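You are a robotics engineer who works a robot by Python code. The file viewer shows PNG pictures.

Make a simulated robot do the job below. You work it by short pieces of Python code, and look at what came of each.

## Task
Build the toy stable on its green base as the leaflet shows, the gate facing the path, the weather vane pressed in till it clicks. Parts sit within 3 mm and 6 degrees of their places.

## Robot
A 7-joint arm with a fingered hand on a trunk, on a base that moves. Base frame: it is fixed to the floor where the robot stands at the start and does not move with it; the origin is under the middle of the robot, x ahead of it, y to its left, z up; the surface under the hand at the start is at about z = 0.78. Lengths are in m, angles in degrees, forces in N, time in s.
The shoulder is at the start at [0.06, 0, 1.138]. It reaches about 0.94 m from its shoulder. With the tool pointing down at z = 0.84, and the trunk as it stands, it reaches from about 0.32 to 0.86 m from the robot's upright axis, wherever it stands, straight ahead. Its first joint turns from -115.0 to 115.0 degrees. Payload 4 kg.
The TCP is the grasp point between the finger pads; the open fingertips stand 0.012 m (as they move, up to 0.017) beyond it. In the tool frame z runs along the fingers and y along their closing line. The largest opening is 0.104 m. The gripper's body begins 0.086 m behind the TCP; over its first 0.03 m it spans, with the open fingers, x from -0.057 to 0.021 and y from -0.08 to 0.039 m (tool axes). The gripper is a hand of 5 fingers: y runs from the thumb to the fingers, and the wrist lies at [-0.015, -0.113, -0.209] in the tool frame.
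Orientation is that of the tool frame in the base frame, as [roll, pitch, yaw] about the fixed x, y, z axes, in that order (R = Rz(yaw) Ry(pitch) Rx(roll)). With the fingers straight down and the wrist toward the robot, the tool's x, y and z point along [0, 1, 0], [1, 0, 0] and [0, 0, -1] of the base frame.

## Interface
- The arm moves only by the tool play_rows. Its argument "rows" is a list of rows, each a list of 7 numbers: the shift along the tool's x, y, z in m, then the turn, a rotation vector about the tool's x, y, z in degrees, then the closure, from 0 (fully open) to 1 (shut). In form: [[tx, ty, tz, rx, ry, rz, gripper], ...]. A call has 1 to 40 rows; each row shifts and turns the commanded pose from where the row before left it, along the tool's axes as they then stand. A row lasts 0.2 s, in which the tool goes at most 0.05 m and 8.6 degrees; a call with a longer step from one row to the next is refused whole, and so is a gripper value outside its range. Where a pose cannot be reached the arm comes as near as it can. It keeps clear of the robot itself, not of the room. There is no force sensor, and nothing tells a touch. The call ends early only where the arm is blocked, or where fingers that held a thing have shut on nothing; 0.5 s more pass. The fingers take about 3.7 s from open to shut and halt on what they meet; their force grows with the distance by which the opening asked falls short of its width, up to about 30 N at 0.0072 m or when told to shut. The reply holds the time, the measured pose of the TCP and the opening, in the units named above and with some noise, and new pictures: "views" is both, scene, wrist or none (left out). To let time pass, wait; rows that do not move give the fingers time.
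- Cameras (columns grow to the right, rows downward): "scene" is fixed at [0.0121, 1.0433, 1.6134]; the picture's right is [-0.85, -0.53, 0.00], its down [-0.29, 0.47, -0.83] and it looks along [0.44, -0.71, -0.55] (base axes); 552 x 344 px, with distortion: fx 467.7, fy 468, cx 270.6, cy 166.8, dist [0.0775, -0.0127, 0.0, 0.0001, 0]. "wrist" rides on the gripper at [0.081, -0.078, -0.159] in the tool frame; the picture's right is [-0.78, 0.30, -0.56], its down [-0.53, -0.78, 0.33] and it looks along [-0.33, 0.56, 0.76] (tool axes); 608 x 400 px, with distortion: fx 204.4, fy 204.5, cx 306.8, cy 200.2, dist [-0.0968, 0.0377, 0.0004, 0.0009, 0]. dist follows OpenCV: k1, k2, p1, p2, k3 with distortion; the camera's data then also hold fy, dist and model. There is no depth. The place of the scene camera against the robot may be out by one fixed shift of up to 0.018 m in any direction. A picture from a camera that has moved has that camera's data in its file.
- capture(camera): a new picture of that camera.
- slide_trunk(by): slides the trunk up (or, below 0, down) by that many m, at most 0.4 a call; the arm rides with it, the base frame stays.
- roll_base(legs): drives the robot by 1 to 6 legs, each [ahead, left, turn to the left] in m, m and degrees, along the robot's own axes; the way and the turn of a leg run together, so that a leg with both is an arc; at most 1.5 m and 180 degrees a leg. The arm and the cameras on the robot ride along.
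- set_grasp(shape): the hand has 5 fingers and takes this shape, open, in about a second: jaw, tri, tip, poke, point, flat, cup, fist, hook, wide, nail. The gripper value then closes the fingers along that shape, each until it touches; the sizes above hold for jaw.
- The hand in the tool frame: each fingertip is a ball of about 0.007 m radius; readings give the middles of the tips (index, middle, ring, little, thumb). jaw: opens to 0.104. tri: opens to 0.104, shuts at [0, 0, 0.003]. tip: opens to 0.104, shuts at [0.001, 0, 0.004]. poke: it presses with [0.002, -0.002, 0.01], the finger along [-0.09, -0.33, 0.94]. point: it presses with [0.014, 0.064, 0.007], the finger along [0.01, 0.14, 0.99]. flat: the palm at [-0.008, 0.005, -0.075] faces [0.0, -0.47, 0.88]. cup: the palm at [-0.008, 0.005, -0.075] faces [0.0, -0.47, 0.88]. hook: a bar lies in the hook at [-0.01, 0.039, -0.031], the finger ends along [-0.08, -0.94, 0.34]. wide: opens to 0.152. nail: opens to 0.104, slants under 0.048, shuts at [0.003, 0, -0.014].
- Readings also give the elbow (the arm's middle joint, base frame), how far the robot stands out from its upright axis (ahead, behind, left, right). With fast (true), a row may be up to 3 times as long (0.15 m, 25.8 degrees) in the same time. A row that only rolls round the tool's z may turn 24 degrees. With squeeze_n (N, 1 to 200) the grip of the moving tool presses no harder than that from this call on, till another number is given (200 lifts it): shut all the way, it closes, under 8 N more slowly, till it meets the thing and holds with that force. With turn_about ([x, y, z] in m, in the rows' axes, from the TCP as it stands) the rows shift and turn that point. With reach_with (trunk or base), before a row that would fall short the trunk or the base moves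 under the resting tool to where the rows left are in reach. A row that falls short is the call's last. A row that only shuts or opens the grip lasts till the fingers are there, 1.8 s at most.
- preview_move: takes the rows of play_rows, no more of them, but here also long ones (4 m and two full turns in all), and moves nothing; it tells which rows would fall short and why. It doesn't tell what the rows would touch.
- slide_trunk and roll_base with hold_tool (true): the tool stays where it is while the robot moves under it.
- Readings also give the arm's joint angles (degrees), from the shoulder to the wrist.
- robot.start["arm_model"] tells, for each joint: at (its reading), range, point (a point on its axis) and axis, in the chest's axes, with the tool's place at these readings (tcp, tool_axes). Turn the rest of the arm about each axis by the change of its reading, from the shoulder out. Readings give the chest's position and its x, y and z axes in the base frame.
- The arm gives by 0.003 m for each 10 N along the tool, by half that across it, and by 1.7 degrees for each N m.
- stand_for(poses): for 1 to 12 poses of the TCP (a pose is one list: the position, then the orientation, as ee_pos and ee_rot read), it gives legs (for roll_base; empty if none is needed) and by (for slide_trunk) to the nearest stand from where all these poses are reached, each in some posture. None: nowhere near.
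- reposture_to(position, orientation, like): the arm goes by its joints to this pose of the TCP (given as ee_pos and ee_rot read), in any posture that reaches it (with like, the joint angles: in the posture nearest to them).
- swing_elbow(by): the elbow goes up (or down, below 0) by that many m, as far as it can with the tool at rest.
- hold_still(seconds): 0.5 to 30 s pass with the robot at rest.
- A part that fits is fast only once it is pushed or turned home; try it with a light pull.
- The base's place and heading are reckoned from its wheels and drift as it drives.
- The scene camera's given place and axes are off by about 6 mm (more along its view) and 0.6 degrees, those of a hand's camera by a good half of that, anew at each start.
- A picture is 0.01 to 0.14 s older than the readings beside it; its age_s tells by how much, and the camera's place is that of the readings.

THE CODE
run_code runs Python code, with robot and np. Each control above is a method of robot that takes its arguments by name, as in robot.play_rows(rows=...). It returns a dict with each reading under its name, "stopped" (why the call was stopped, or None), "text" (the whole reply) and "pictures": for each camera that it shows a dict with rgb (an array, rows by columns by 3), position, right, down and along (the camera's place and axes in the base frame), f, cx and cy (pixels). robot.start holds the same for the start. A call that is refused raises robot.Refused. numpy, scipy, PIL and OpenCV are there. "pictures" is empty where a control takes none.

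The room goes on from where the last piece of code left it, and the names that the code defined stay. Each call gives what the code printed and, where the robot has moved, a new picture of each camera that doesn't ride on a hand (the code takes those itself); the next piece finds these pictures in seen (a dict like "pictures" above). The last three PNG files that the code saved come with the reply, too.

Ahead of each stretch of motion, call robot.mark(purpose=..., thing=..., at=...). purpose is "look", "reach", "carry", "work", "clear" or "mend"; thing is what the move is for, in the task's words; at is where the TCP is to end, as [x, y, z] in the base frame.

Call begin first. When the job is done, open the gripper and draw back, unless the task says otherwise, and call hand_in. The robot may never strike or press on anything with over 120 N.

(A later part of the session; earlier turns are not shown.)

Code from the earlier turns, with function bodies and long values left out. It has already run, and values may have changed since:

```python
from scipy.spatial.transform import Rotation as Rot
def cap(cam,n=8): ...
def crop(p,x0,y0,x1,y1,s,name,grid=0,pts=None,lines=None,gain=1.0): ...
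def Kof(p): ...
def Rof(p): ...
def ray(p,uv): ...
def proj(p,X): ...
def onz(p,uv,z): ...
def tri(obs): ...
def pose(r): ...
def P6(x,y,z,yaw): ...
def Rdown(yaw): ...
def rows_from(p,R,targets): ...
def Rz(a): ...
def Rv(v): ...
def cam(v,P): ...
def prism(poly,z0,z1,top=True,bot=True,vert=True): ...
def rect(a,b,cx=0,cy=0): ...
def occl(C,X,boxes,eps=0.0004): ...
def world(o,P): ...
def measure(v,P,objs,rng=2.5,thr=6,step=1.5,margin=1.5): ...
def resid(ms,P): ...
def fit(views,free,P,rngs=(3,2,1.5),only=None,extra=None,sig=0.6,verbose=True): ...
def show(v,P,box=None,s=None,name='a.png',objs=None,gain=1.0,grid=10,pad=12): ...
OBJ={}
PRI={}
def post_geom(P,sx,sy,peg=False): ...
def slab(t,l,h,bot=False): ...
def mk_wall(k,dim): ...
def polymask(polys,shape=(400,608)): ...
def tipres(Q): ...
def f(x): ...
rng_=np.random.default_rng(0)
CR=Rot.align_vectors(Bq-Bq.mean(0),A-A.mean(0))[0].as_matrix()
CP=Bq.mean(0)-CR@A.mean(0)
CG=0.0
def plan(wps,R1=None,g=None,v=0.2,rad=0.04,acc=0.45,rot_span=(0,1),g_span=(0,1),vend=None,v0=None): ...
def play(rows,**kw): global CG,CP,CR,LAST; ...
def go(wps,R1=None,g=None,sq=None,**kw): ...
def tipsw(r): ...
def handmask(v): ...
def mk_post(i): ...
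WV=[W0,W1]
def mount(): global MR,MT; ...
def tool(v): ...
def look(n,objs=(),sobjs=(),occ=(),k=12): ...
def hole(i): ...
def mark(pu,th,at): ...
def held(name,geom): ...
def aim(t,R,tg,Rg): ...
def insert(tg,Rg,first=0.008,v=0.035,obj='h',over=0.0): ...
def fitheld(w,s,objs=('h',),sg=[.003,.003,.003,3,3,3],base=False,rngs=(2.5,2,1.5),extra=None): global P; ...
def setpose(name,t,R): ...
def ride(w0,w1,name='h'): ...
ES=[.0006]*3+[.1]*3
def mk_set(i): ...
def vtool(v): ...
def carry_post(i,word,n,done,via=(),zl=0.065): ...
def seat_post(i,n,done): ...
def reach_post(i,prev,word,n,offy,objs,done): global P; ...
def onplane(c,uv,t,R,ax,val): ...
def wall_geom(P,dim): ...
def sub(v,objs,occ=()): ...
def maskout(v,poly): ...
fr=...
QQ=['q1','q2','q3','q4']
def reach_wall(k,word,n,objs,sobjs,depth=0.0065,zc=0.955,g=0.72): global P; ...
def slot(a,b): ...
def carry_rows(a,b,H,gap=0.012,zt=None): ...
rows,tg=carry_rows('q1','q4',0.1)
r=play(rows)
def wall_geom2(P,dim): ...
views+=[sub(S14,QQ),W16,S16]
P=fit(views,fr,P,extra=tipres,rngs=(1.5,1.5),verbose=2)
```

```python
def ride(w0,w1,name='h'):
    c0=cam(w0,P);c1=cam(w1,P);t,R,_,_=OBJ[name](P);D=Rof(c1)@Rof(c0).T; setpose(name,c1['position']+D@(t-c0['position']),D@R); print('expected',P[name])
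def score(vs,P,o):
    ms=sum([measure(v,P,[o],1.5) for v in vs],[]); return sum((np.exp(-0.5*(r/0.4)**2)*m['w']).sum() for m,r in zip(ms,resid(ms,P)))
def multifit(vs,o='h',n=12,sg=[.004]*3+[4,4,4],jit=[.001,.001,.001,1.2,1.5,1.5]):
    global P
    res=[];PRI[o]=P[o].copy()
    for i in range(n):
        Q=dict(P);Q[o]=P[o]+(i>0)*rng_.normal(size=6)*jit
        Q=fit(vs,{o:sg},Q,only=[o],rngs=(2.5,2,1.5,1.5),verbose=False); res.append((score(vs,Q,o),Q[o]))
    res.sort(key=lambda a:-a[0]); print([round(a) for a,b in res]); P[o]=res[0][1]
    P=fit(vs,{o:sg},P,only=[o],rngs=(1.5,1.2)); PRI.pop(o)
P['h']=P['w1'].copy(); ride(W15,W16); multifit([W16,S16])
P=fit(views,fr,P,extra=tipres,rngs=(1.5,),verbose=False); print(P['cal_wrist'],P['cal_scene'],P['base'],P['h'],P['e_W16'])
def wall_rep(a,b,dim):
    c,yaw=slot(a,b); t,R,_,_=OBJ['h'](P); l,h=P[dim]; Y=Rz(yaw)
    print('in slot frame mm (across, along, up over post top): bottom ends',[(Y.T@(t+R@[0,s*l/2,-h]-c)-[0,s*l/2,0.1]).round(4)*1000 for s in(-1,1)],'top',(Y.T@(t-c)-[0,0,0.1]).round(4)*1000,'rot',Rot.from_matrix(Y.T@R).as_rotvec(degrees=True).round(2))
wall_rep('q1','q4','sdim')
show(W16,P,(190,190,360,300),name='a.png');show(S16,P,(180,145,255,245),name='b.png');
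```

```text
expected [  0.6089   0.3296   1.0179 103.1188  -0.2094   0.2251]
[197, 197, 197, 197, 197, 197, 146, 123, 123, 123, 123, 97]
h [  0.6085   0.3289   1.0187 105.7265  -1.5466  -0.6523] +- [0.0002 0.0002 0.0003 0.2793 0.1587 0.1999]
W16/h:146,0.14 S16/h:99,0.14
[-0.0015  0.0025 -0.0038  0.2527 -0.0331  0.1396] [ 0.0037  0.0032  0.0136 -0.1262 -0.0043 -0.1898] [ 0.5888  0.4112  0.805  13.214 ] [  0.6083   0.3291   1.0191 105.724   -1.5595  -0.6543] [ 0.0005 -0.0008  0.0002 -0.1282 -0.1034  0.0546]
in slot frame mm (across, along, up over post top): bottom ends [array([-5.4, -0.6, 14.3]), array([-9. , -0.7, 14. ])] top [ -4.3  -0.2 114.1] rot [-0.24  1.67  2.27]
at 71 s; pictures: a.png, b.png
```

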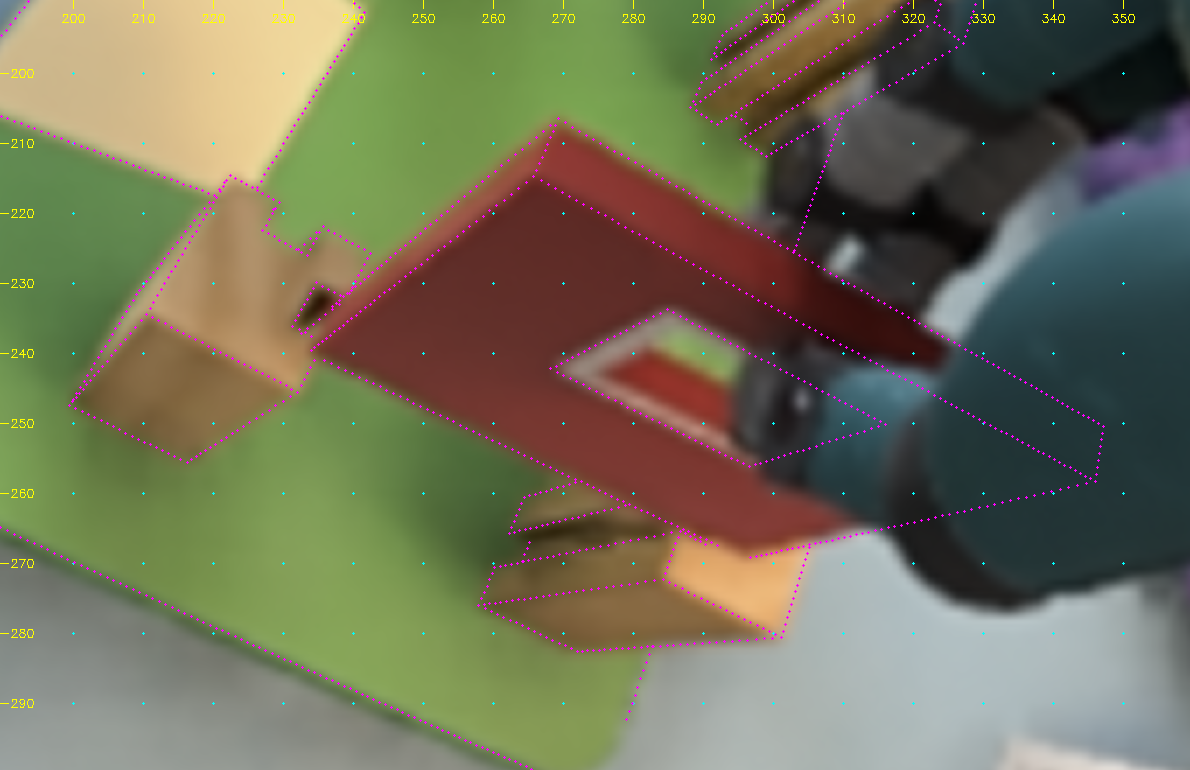

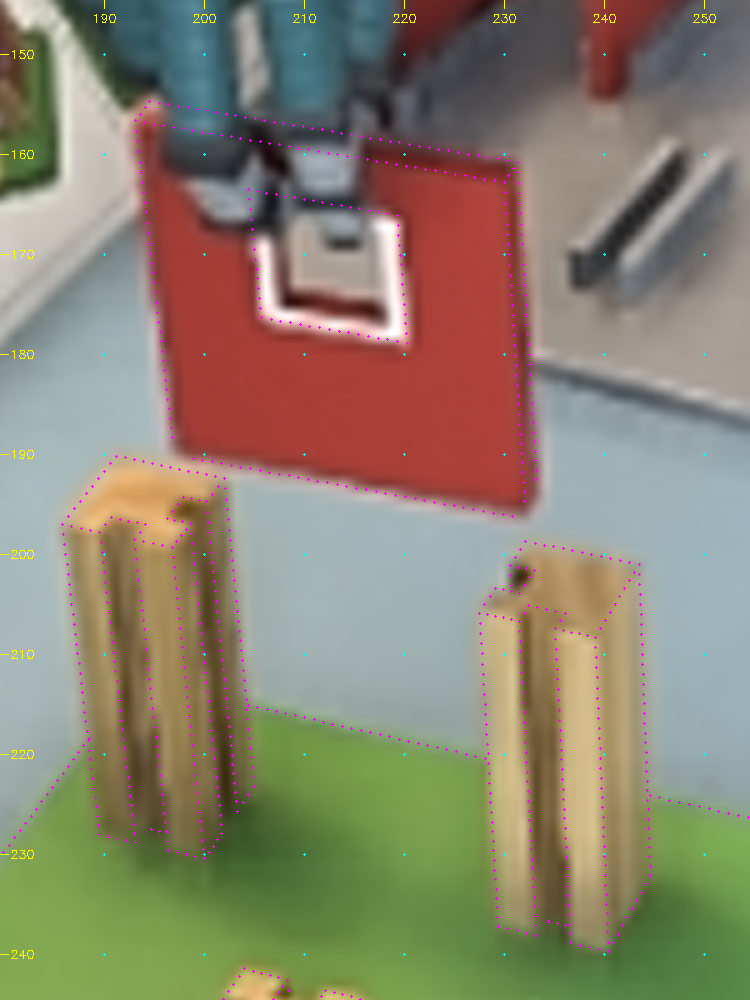

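```python
def wall_look(n,a,b,dim,others,multi=False,box=(190,180,370,310)):
    global P
    w0=WV[-1]; w,s=look(n,['h','base']+QQ+others,['h','base']+QQ+others)
    e='e_W%d'%n;P[e]=np.zeros(6);PRI[e]=np.zeros(6); h0=P['h'].copy(); ride(w0,w)
    P=fit([sub(w,['base']+QQ+others,['h'])],{e:[.001]*3+[.12]*3},P,rngs=(2.5,1.5,1.5),verbose=2); P['h']=h0; ride(w0,w)
    multifit([w,s],n=12 if multi else 4); wall_rep(a,b,dim); p,R=vtool(w); print('arm err',p-CP,'in tool',R.T@(P['h'][:3]-p),LAST['fingertips'])
    show(w,P,box,name='a.png');show(s,P,name='b.png',objs=['h',a,b]); return w,s
def wall_align(a,b,dim,gap):
    c,yaw=slot(a,b); t,R,_,_=OBJ['h'](P); q,Q=aim(t,R,c+[0,0,0.1+gap+P[dim][1]],Rz(yaw)); return go([q],Q,None,v=0.03,acc=0.1)
wall_align('q1','q4','sdim',0.003); wall_look(17,'q1','q4','sdim',[]);
```

```text
t 72.2 n 4 stopped None pos [0.6085 0.3366 0.998 ] err mm [1.2075 0.688  0.2773] rot err [-0.   -0.04  0.02] w 0.0031
tool by camera [0.6094 0.336  0.9978] err mm [2.0955 0.1306 0.0697] [-0.05 -0.02  0.11]
expected [  0.6078   0.334    1.0079 103.7376   0.0401  -0.1684]
e_W17 [-0.0002 -0.0002  0.0004 -0.0877  0.0018  0.0156] +- [0.0004 0.0003 0.0003 0.0557 0.0652 0.0401]
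W17/base:241,0.11 W17/q1:108,0.15 W17/q2:150,0.16 W17/q3:84,0.22 W17/q4:122,0.16
expected [  0.6076   0.3336   1.0081 103.7533  -0.0475  -0.1666]
[209, 209, 209, 209]
h [  0.6074   0.3339   1.0081 103.2317  -0.564   -0.6297] +- [0.0001 0.0002 0.0003 0.2587 0.1426 0.1845]
W17/h:156,0.15 S17/h:100,0.16
in slot frame mm (across, along, up over post top): bottom ends [array([-0.8, -1.3,  3.5]), array([-0.5, -1.3,  2.8])] top [  0.6  -0.5 103.1] rot [-0.48  0.69 -0.22]
arm err [ 0.0019 -0.0003  0.0003] in tool [ 0.0021 -0.0011 -0.0101] [[0.0088, 0.006, 0.0035], [-0.0085, 0.007, 0.0031], [-0.0251, -0.0041, -0.0645], [-0.0375, -0.0044, -0.0697], [0.0005, -0.0118, 0.0028]]
at 72 s; pictures: scene, a.png, b.png
```

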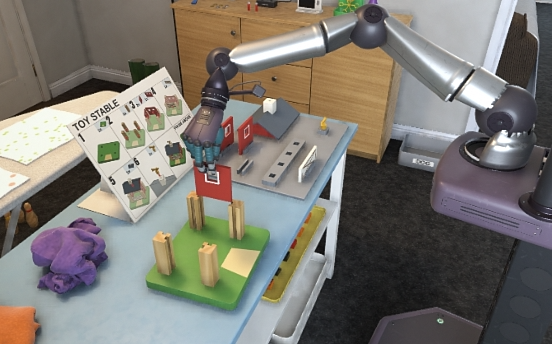

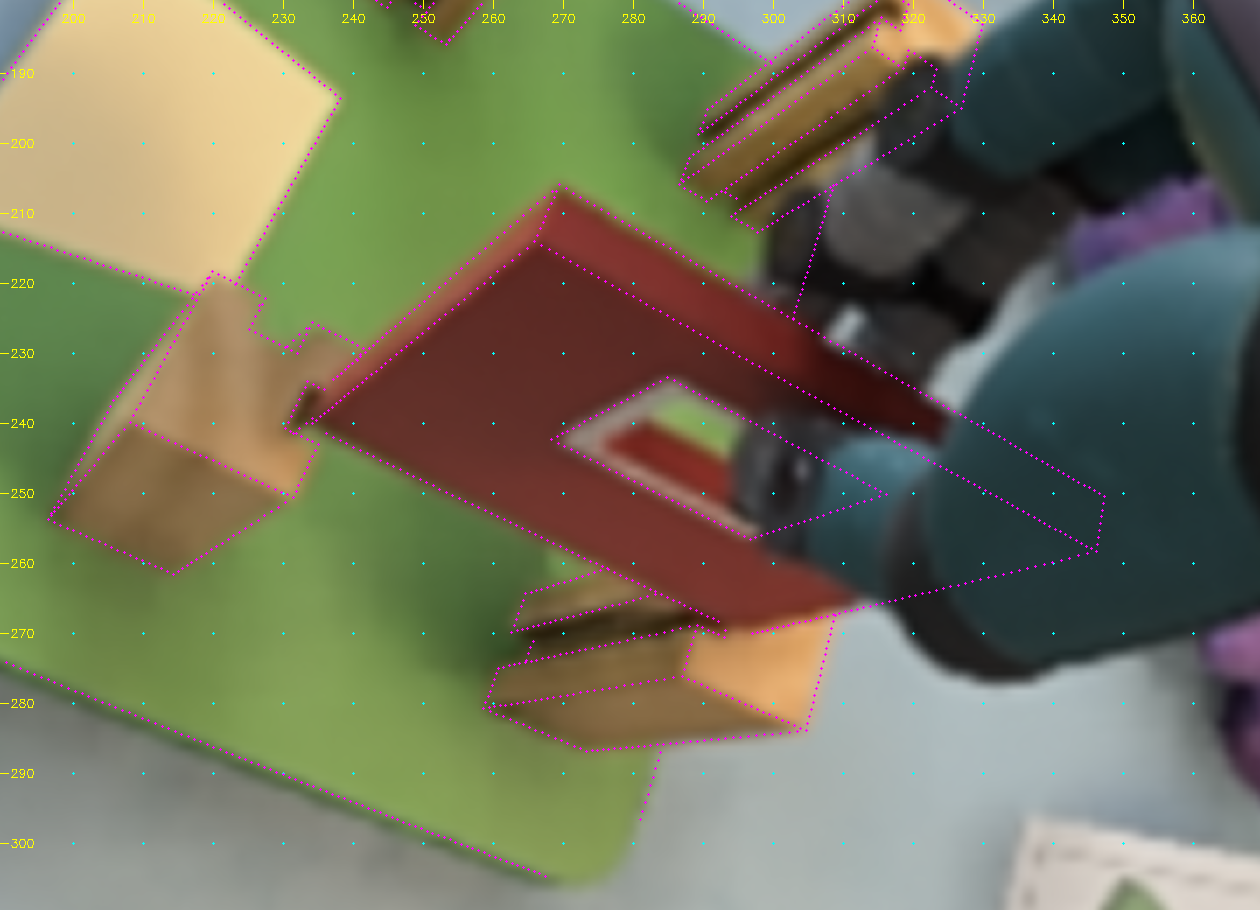

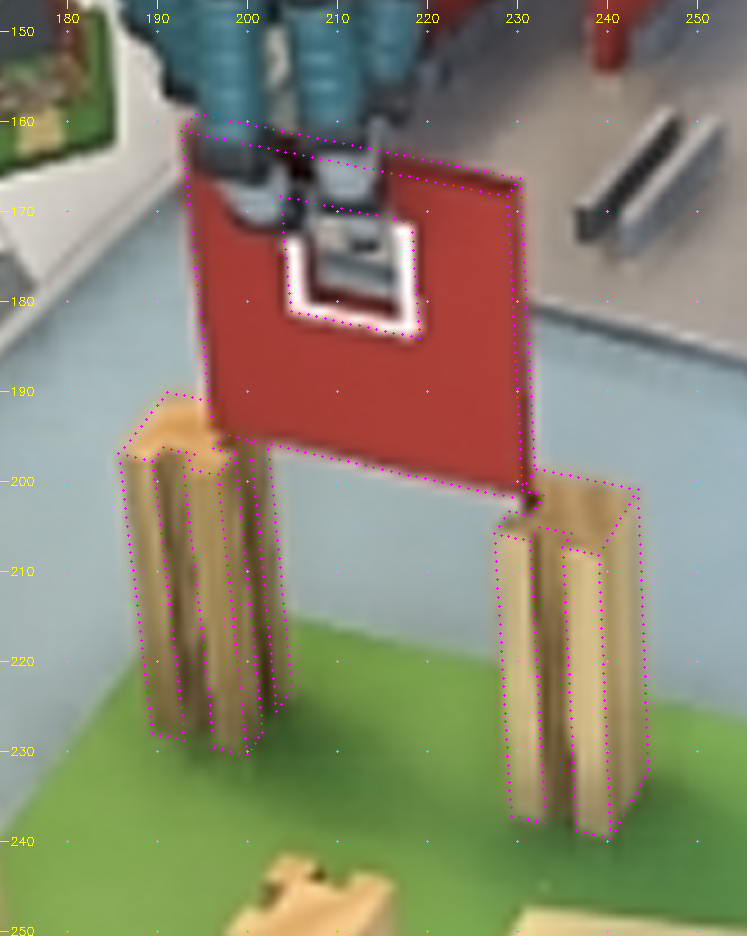

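```python
def wall_start(a,b,dim,depth=0.012,krot=0.6):
    c,yaw=slot(a,b); t,R,_,_=OBJ['h'](P); H=P[dim][1]; foot=t+R@[0,0,-H]
    Rg=Rv(Rot.from_matrix(Rz(yaw)@R.T).as_rotvec(degrees=True)*krot)@R
    q,Q=aim(foot,R,c+[0,0,0.1-depth],Rg); gap=foot[2]-c[2]-0.1
    z1=CP[2]-max(0.0005,gap-0.002); zs=[z1]+list(np.linspace(z1-0.0015,q[2],4))
    return play(rows_from(CP,CR,[(np.r_[q[:2],z],Q,CG) for z in zs]))
wall_start('q1','q4','sdim'); wall_look(18,'q1','q4','sdim',[]);
```

```text
t 73.7 n 5 stopped None pos [0.6077 0.3349 0.982 ] err mm [ 1.2626 -0.7927 -0.6086] rot err [ 0.11 -0.12 -0.02] w 0.003
tool by camera [0.6075 0.3357 0.9823] err mm [ 1.0692 -0.0213 -0.3103] [ 0.16 -0.02 -0.05]
expected [  0.6058   0.3339   0.9924 103.1921   0.0722  -0.2534]
e_W18 [ 0.0001 -0.0004  0.0001 -0.1358 -0.0876  0.0396] +- [0.0004 0.0003 0.0003 0.0566 0.0642 0.0398]
W18/base:244,0.11 W18/q1:100,0.17 W18/q2:161,0.16 W18/q3:64,0.20 W18/q4:125,0.19
expected [  0.6061   0.3331   0.9924 103.232   -0.0634  -0.3411]
[204, 204, 204, 204]
h [  0.6061   0.3331   0.9924 103.2123  -0.093   -0.3545] +- [0.0002 0.0002 0.0003 0.2851 0.1567 0.1949]
W18/h:155,0.14 S18/h:101,0.16
in slot frame mm (across, along, up over post top): bottom ends [array([ -0.4,   0.4, -12.3]), array([ -0.1,   0.4, -12.9])] top [ 0.1  1.  87.4] rot [-0.32  0.17 -0.24]
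arm err [ 0.0013 -0.0008 -0.0003] in tool [ 0.0021 -0.0011 -0.0102] [[0.0088, 0.006, 0.0035], [-0.0085, 0.007, 0.0031], [-0.0251, -0.0041, -0.0645], [-0.0375, -0.0044, -0.0697], [0.0005, -0.0118, 0.0028]]
at 74 s; pictures: scene, a.png, b.png
```

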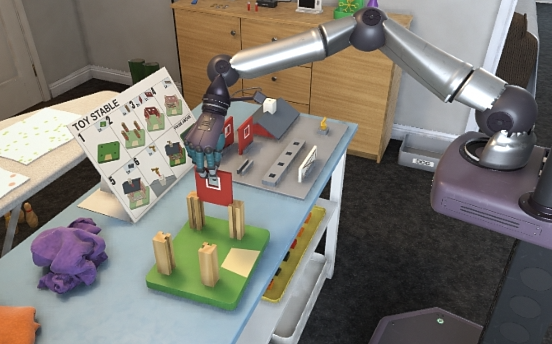

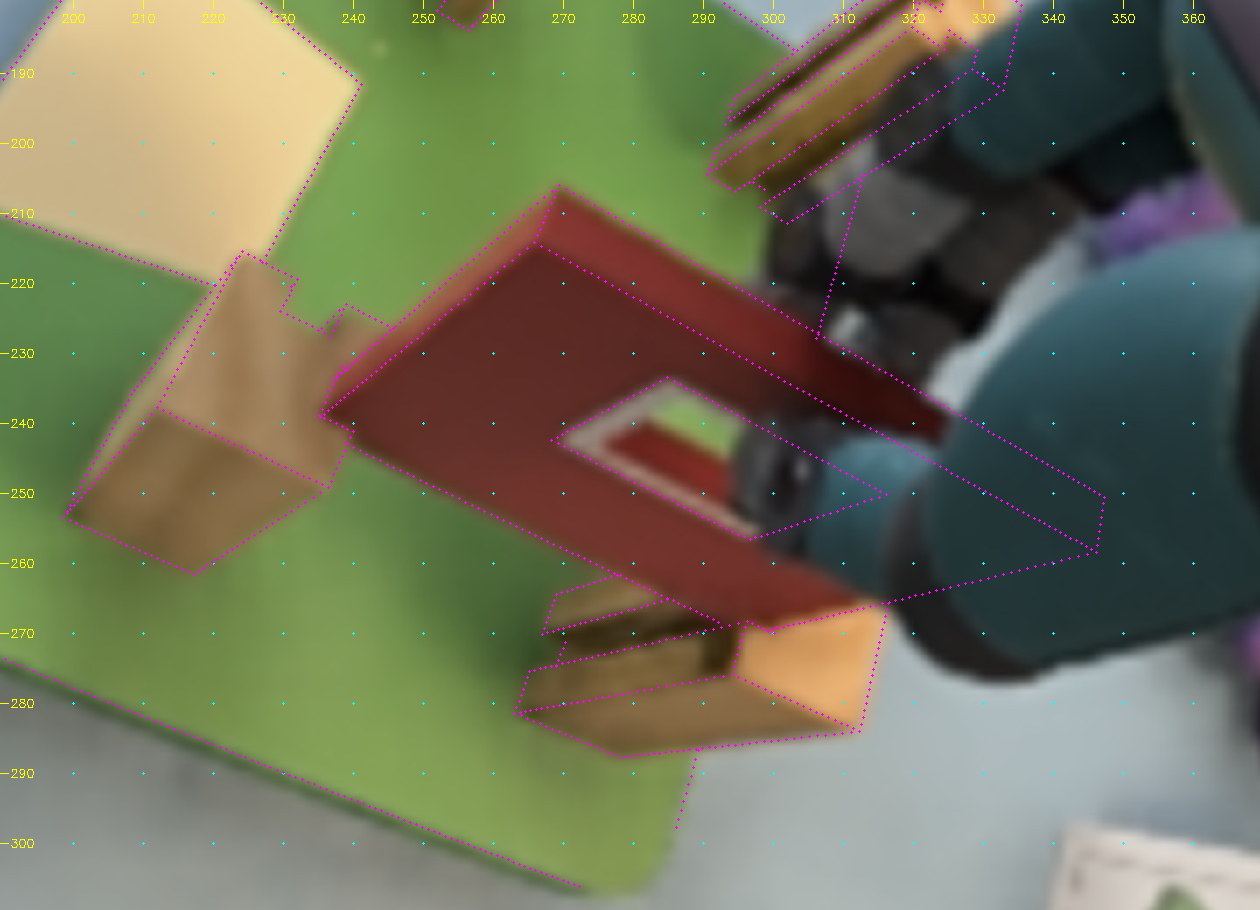

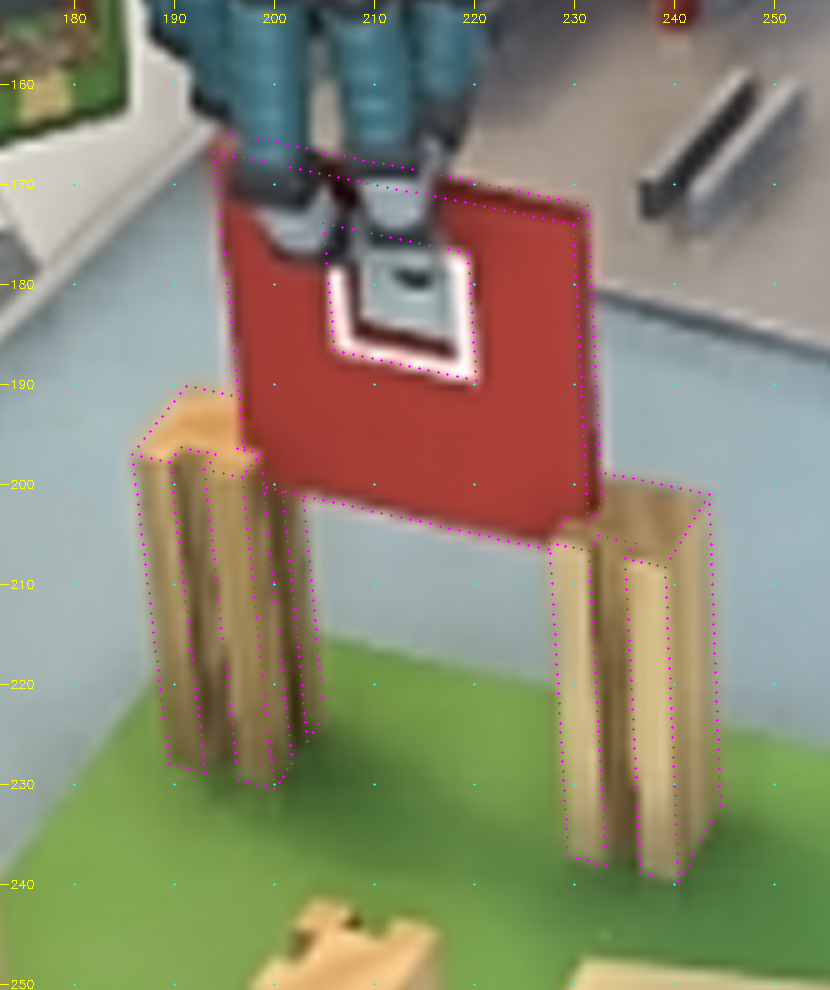

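```python
def wall_home(a,b,dim,over=0.0):
    c,yaw=slot(a,b); t,R,_,_=OBJ['h'](P); q,Q=aim(t,R,c+[0,0,P[dim][1]-over],Rz(yaw)); return go([q],Q,None,v=0.055,acc=0.12)
wall_home('q1','q4','sdim'); wall_look(19,'q1','q4','sdim',[]);
```

```text
t 76.3 n 11 stopped None pos [0.6069 0.3367 0.8943] err mm [-0.4176  0.8216 -0.9183] rot err [ 0.14 -0.05 -0.27] w 0.0029
tool by camera [0.6091 0.3358 0.8943] err mm [ 1.8095 -0.0385 -0.8881] [ 0.07 -0.04 -0.27]
expected [  0.6077   0.3339   0.9045 103.1902   0.044    0.075 ]
e_W19 [-0.0009 -0.0004  0.0003 -0.0905 -0.0169  0.0352] +- [0.0002 0.0002 0.0002 0.0397 0.0503 0.0288]
W19/base:250,0.17 W19/q1:29,0.12 W19/q2:228,0.21 W19/q3:66,0.16 W19/q4:204,0.21
expected [  0.6068   0.3333   0.9046 103.2253  -0.0466   0.0581]
[104, 103, 103, 103]
h [  0.6065   0.333    0.9048 103.3021  -0.0589  -1.224 ] +- [0.0002 0.0003 0.0003 0.4751 0.2469 0.4499]
W19/h:90,0.17 S19/h:39,0.09
in slot frame mm (across, along, up over post top): bottom ends [array([ -0.8,  -1.4, -99.3]), array([  -0.6,   -1.4, -101.1])] top [-0.1  0.7 -0.2] rot [-1.18  0.34 -0.15]
arm err [ 0.0009 -0.0007 -0.0008] in tool [ 0.0023 -0.0014 -0.0103] [[0.0088, 0.006, 0.0035], [-0.0085, 0.007, 0.0031], [-0.0251, -0.0041, -0.0645], [-0.0375, -0.0044, -0.0697], [0.0005, -0.0118, 0.0028]]
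at 76 s; pictures: scene, a.png, b.png
```

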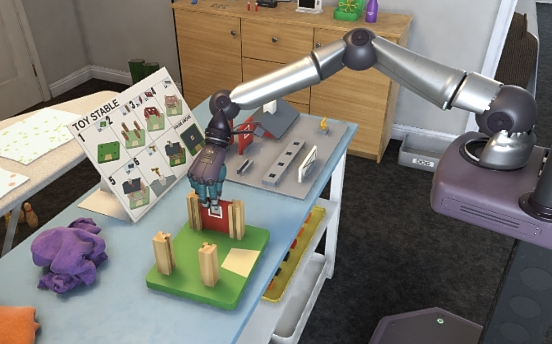

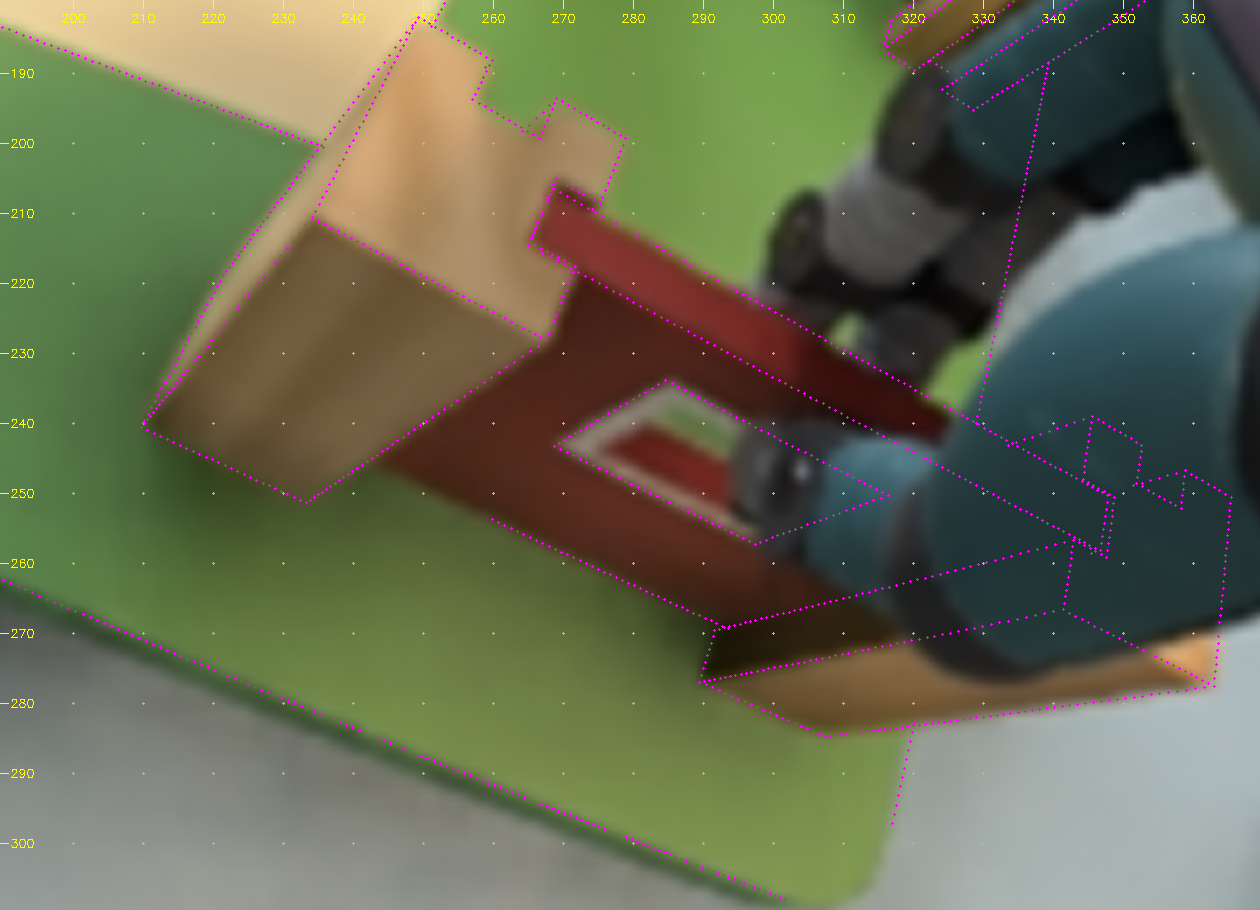

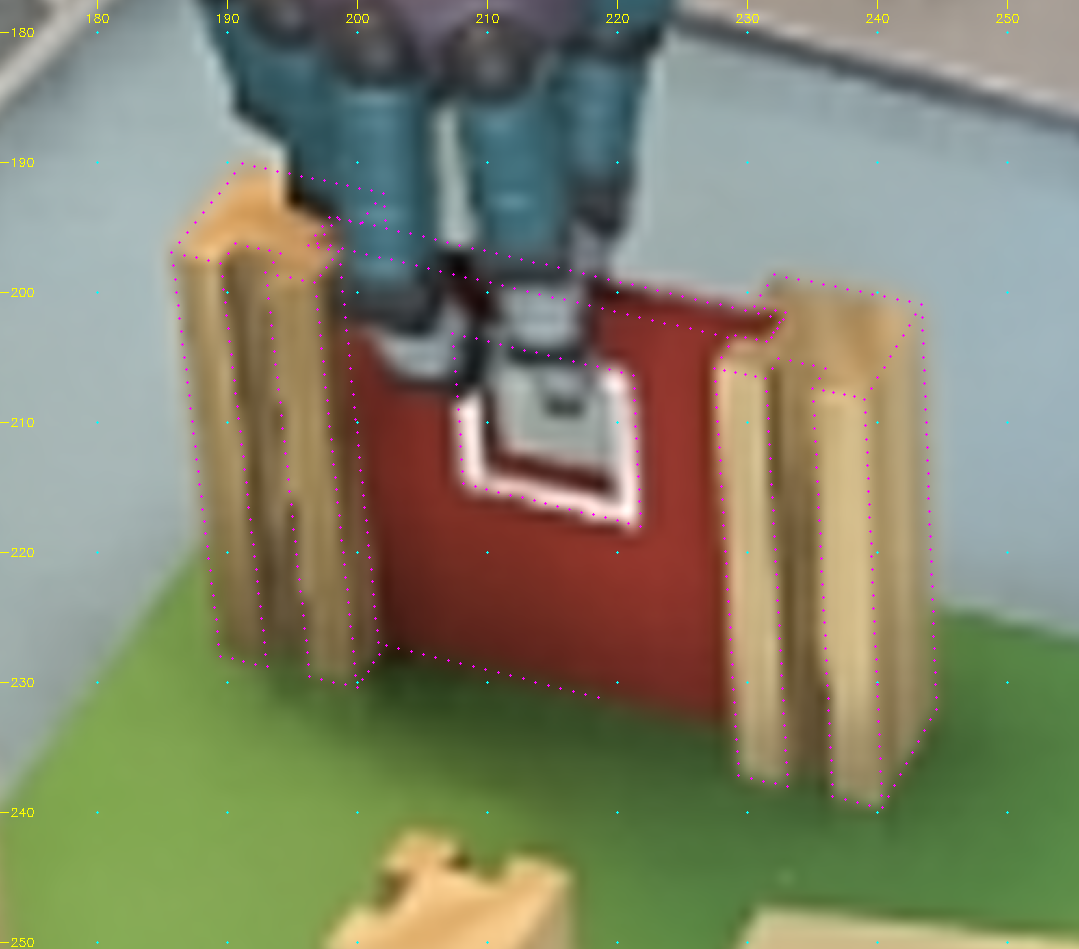

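```python
def set_wall(k,a,b,dim):
    c,yaw=slot(a,b); held(k,lambda P:wall_geom(P,dim)); P[k]=np.r_[c+[0,0,P[dim][1]],yaw,0,0]
set_wall('v1','q1','q4','sdim')
def reach_wall(k,word,n,objs,sobjs,depth=0.007,zc=0.965,g=0.72,rad=[0.035,0.04],rot_span=(0.08,0.9)):
    global P
    t,R,_,_=OBJ[k](P); R=Rz(8.55); tgt=t+R@[0.0012,0,-depth]-[0.0008,-0.0007,0]
    mark('reach',word,tgt)
    go([np.r_[CP[:2],zc],np.r_[tgt[:2],zc],tgt],Rdown(8.55),g,rad=rad,v=0.24,acc=0.3,g_span=(0.3,0.7),rot_span=rot_span)
    w,s=look(n,objs+['tray'],sobjs+['base'])
    e='e_W%d'%n;P[e]=np.zeros(6);PRI[e]=np.zeros(6)
    P=fit([w,s],{e:ES},P,rngs=(2,1.5),verbose=2); p,R=vtool(w); d=R.T@(P[k][:3]-p); print('in tool',d,'arm err',p-CP,LAST['fingertips'],LAST['joint angles'])
    show(w,P,(170,130,400,320),name='a.png',objs=[k]);show(s,P,(140,90,330,295),name='b.png'); return d
mark('clear','first side wall',CP+[0,0,0.04]); play([[0,0,0,0,0,0,0.72]])
reach_wall('w2','second side wall',20,['w2','w3','g'],QQ+['v1'])
```

```text
t 77.7 n 1 stopped None pos [0.607  0.3366 0.8946] err mm [-0.3176  0.7216 -0.6183] rot err [ 0.14 -0.05 -0.27] w 0.0294
t 83.9 n 27 stopped None pos [ 0.7854 -0.0546  0.8809] err mm [-0.2119  0.5747 -1.149 ] rot err [-0.03  0.2   0.15] w 0.0294
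tool by camera [ 0.7845 -0.0562  0.8806] err mm [-1.1152 -1.0652 -1.44  ] [0.05 0.27 0.31]
e_W20 [ 0.0012  0.0008  0.0002  0.0482 -0.0143  0.065 ] +- [0.0002 0.0003 0.0002 0.0669 0.069  0.0601]
W20/w2:167,0.15 W20/w3:228,0.16 W20/tray:30,1.07 S20/q1:110,0.15 S20/q2:96,0.24 S20/q3:130,0.13 S20/q4:114,0.12 S20/v1:70,0.11 S20/base:188,0.14
in tool [-0.0007 -0.0008 -0.0083] arm err [ 0.0002 -0.     -0.0013] [[0.0098, 0.0222, 0.0039], [-0.0083, 0.0215, 0.0039], [-0.025, -0.0081, -0.0546], [-0.0349, -0.0087, -0.0609], [0.0005, -0.0226, 0.003]] [16.7, 66.8, 19.0, 57.1, -10.0, 22.3, -15.4]
at 84 s; pictures: scene, a.png, b.png
```

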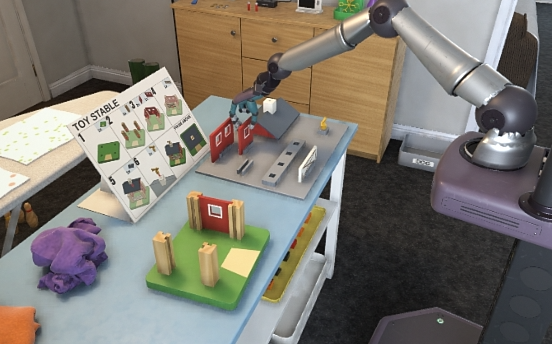

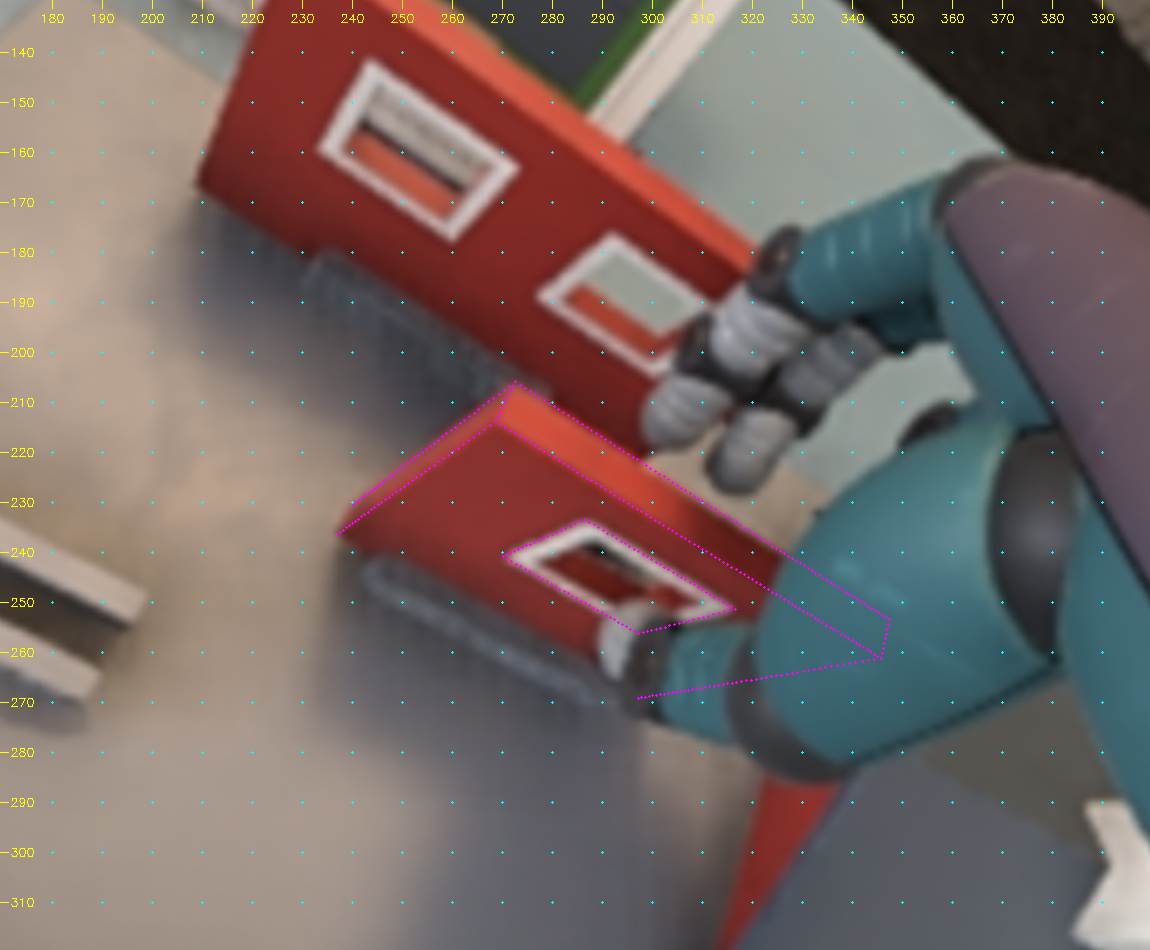

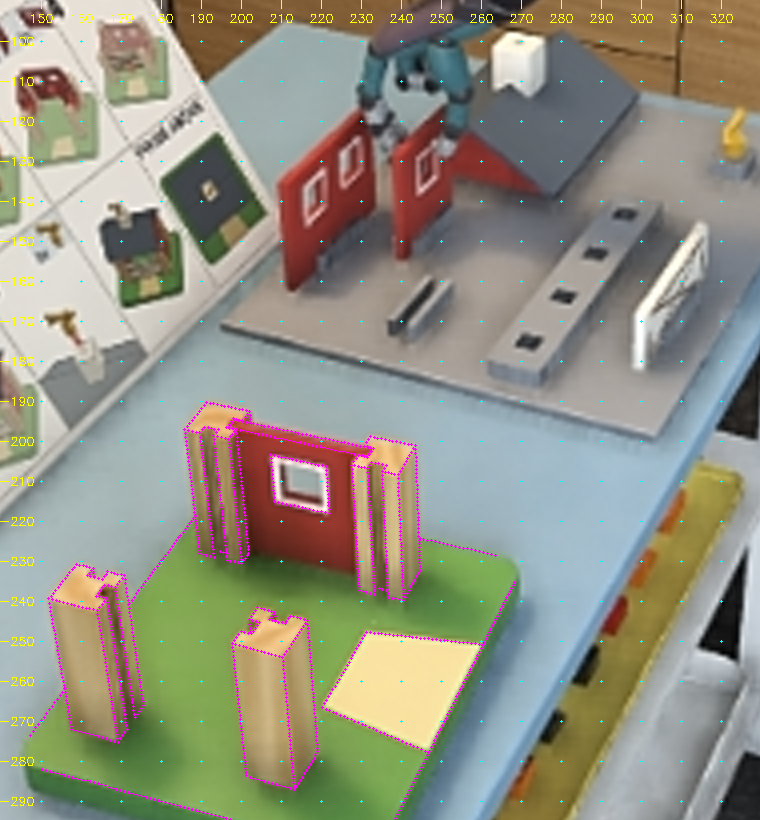

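```python
def carry_wall(k,a,b,dim,word,n,others,**kw):
    r=play([[0,0,0,0,0,0,1.0]],squeeze_n=12); print(r['fingertips']); ft=np.array(r['fingertips'])
    assert 0.0155<(ft[0,1]+ft[1,1])/2-ft[4,1]<0.025
    held('h',lambda P:wall_geom2(P,dim)); P['h']=P[k].copy(); P['h'][3:]=[8.55,0,0]
    rows,tg=carry_rows(a,b,P[dim][1],**kw); pv=robot.preview_move(rows=rows)['text']; print(len(rows),pv[:200]); assert pv.startswith('every')
    mark('carry',word,slot(a,b)[0]+[0,0,P[dim][1]-0.008]); r=play(rows); print(r['joint angles'])
    return wall_look(n,a,b,dim,others,multi=True,box=(170,160,380,320))
carry_wall('w2','q3','q2','sdim','second side wall',21,['v1']);
```

```text
t 86.2 n 1 stopped None pos [ 0.7859 -0.0554  0.8816] err mm [ 0.2881 -0.2253 -0.449 ] rot err [ 0.08  0.11 -0.15] w 0.0016
[[0.0078, 0.0086, 0.0039], [-0.0089, 0.0075, 0.0043], [-0.0251, -0.0067, -0.0616], [-0.0358, -0.0075, -0.0661], [-0.0004, -0.0103, 0.0025]]
28 every row is in reach
fingertips at the last pose, as now bent (base frame): [[0.561, 0.495, 1.006], [0.577, 0.498, 1.006], [0.596, 0.488, 1.072], [0.607, 0.49, 1.077], [0.572, 0.479, 1.007]]
t 92.9 n 28 stopped None pos [0.5693 0.4891 1.0101] err mm [-0.0546  0.0226  0.107 ] rot err [ 0.1   0.43 -0.09] w 0.0019
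[-22.6, 71.9, 50.6, 33.0, -14.8, 66.8, -63.5]
tool by camera [0.5707 0.4888 1.0102] err mm [ 1.3579 -0.2851  0.2116] [ 0.15  0.32 -0.03]
expected [  0.5717   0.4882   1.0185 102.6905   0.4192   0.234 ]
e_W21 [-0.0008  0.0006  0.0001 -0.1702 -0.099   0.044 ] +- [0.0003 0.0003 0.0002 0.0562 0.0492 0.0292]
W21/base:233,0.14 W21/q1:132,0.22 W21/q2:123,0.19 W21/q3:132,0.26 W21/q4:188,0.32 W21/v1:90,0.42
expected [  0.5711   0.4884   1.0184 102.7345   0.2488   0.1353]
[209, 209, 209, 209, 209, 209, 209, 209, 209, 209, 121, 93]
h [  0.5722   0.4879   1.0197 102.0097  -0.709    0.5048] +- [0.0002 0.0002 0.0002 0.2528 0.1514 0.2034]
W21/h:142,0.13 S21/h:107,0.16
in slot frame mm (across, along, up over post top): bottom ends [array([-3.2, -0.5, 14.2]), array([-1.4, -0.5, 15.3])] top [ -1.3  -1.6 114.7] rot [ 0.65  0.58 -1.08]
arm err [ 0.0008 -0.0001  0.0001] in tool [-0.0017 -0.0016 -0.0097] [[0.0093, 0.0082, 0.0038], [-0.0089, 0.0075, 0.0043], [-0.0249, -0.0036, -0.0655], [-0.0378, -0.0043, -0.0706], [-0.0014, -0.0106, 0.0025]]
at 93 s; pictures: scene, a.png, b.png
```

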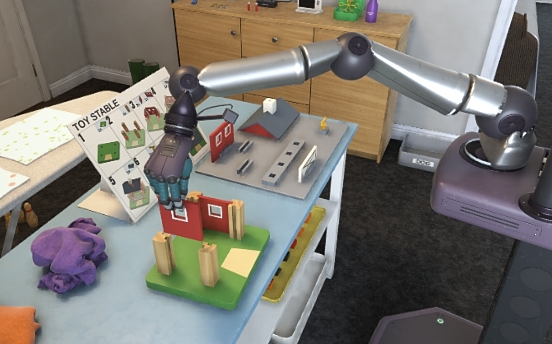

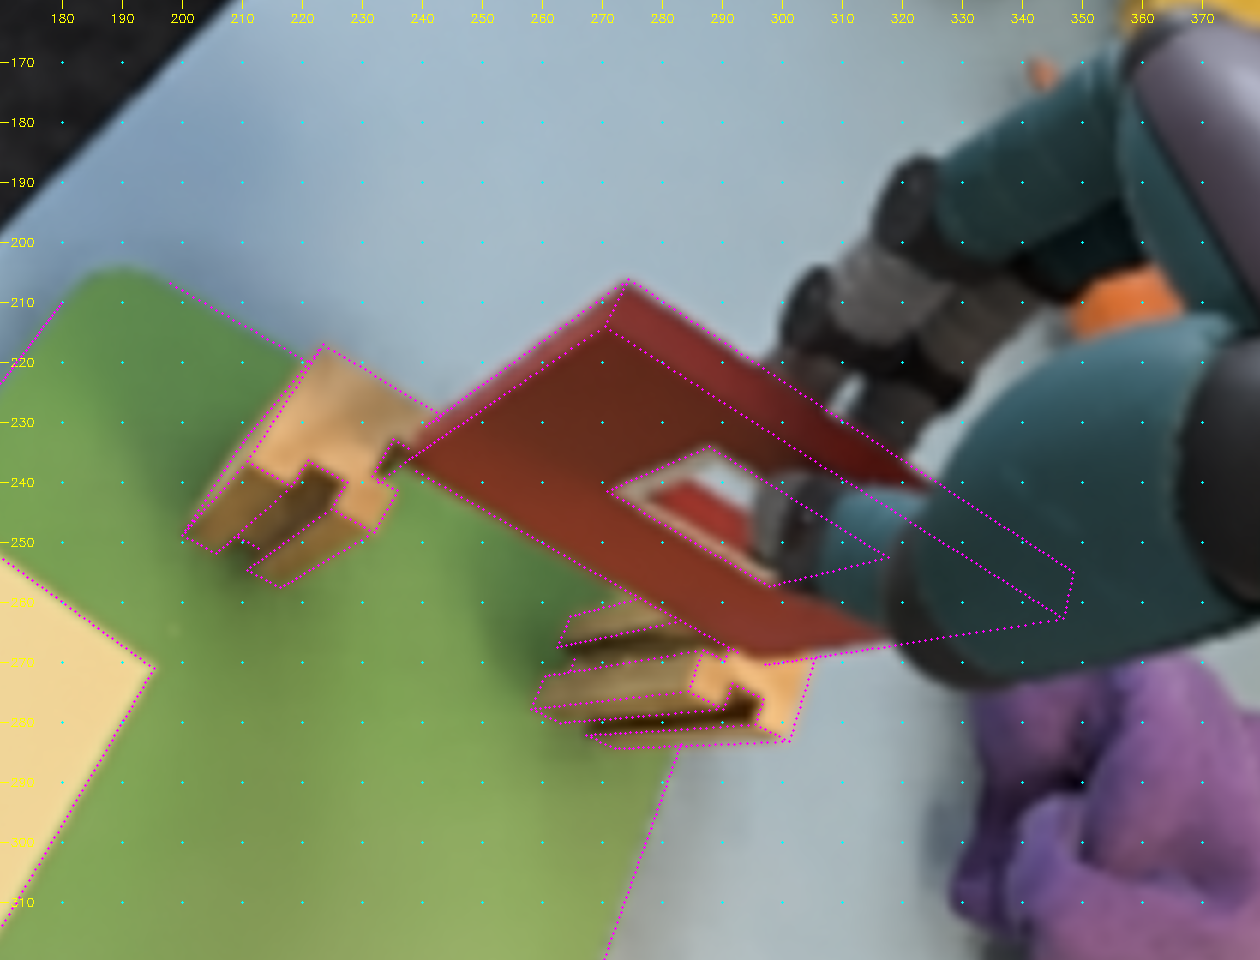

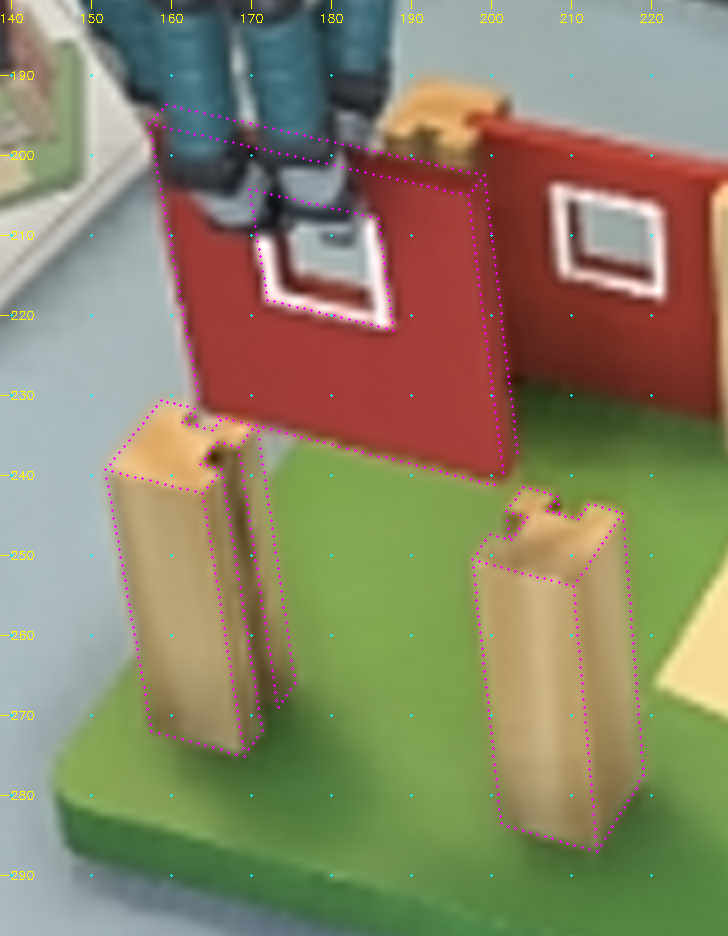

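```python
def wall_enter(a,b,dim,depth=0.010,krot=0.85):
    c,yaw=slot(a,b); t,R,_,_=OBJ['h'](P); H=P[dim][1]; foot=t+R@[0,0,-H]
    Rg=Rv(Rot.from_matrix(Rz(yaw)@R.T).as_rotvec(degrees=True)*krot)@R
    q,Q=aim(foot,R,c+[0,0,0.1-depth],Rg); gap=foot[2]-c[2]-0.1
    mid=np.r_[q[:2],CP[2]-max(0.002,gap-0.007)]; l1=np.linalg.norm(mid-CP)
    return go([mid,q],Q,None,v=0.022,rad=0.002,acc=0.12,rot_span=(0,l1/(l1+mid[2]-q[2])))
wall_enter('q3','q2','sdim'); wall_look(22,'q3','q2','sdim',['v1']);
```

```text
t 94.6 n 7 stopped None pos [0.5669 0.4905 0.9867] err mm [-0.747   0.2882  1.461 ] rot err [ 0.07  0.18 -0.  ] w 0.0019
tool by camera [0.5694 0.4889 0.987 ] err mm [ 1.7901 -1.3312  1.7307] [ 0.08  0.2  -0.07]
expected [  0.5715   0.4876   0.9966 102.8362  -0.0037   0.0597]
e_W22 [-0.0011  0.0006 -0.0008 -0.03   -0.1493  0.0947] +- [0.0003 0.0003 0.0002 0.0565 0.0473 0.027 ]
W22/base:242,0.14 W22/q1:104,0.27 W22/q2:134,0.16 W22/q3:137,0.23 W22/q4:192,0.32 W22/v1:31,0.58
expected [  0.5707   0.4882   0.996  102.9308  -0.0337  -0.0897]
[204, 204, 204, 203]
h [  0.5709   0.4888   0.995  103.0337  -0.1842   0.389 ] +- [0.0002 0.0002 0.0002 0.253  0.153  0.2103]
W22/h:139,0.12 S22/h:105,0.18
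in slot frame mm (across, along, up over post top): bottom ends [array([ -0.3,   0.1, -10.3]), array([-0.2,  0.1, -9.6])] top [-0.1 -0.7 90. ] rot [ 0.42  0.09 -0.05]
arm err [ 0.001  -0.0007  0.0011] in tool [-0.0022 -0.0011 -0.0087] [[0.0093, 0.0082, 0.0038], [-0.0089, 0.0075, 0.0043], [-0.0249, -0.0036, -0.0655], [-0.0378, -0.0043, -0.0706], [-0.0014, -0.0106, 0.0025]]
at 95 s; pictures: scene, a.png, b.png
```

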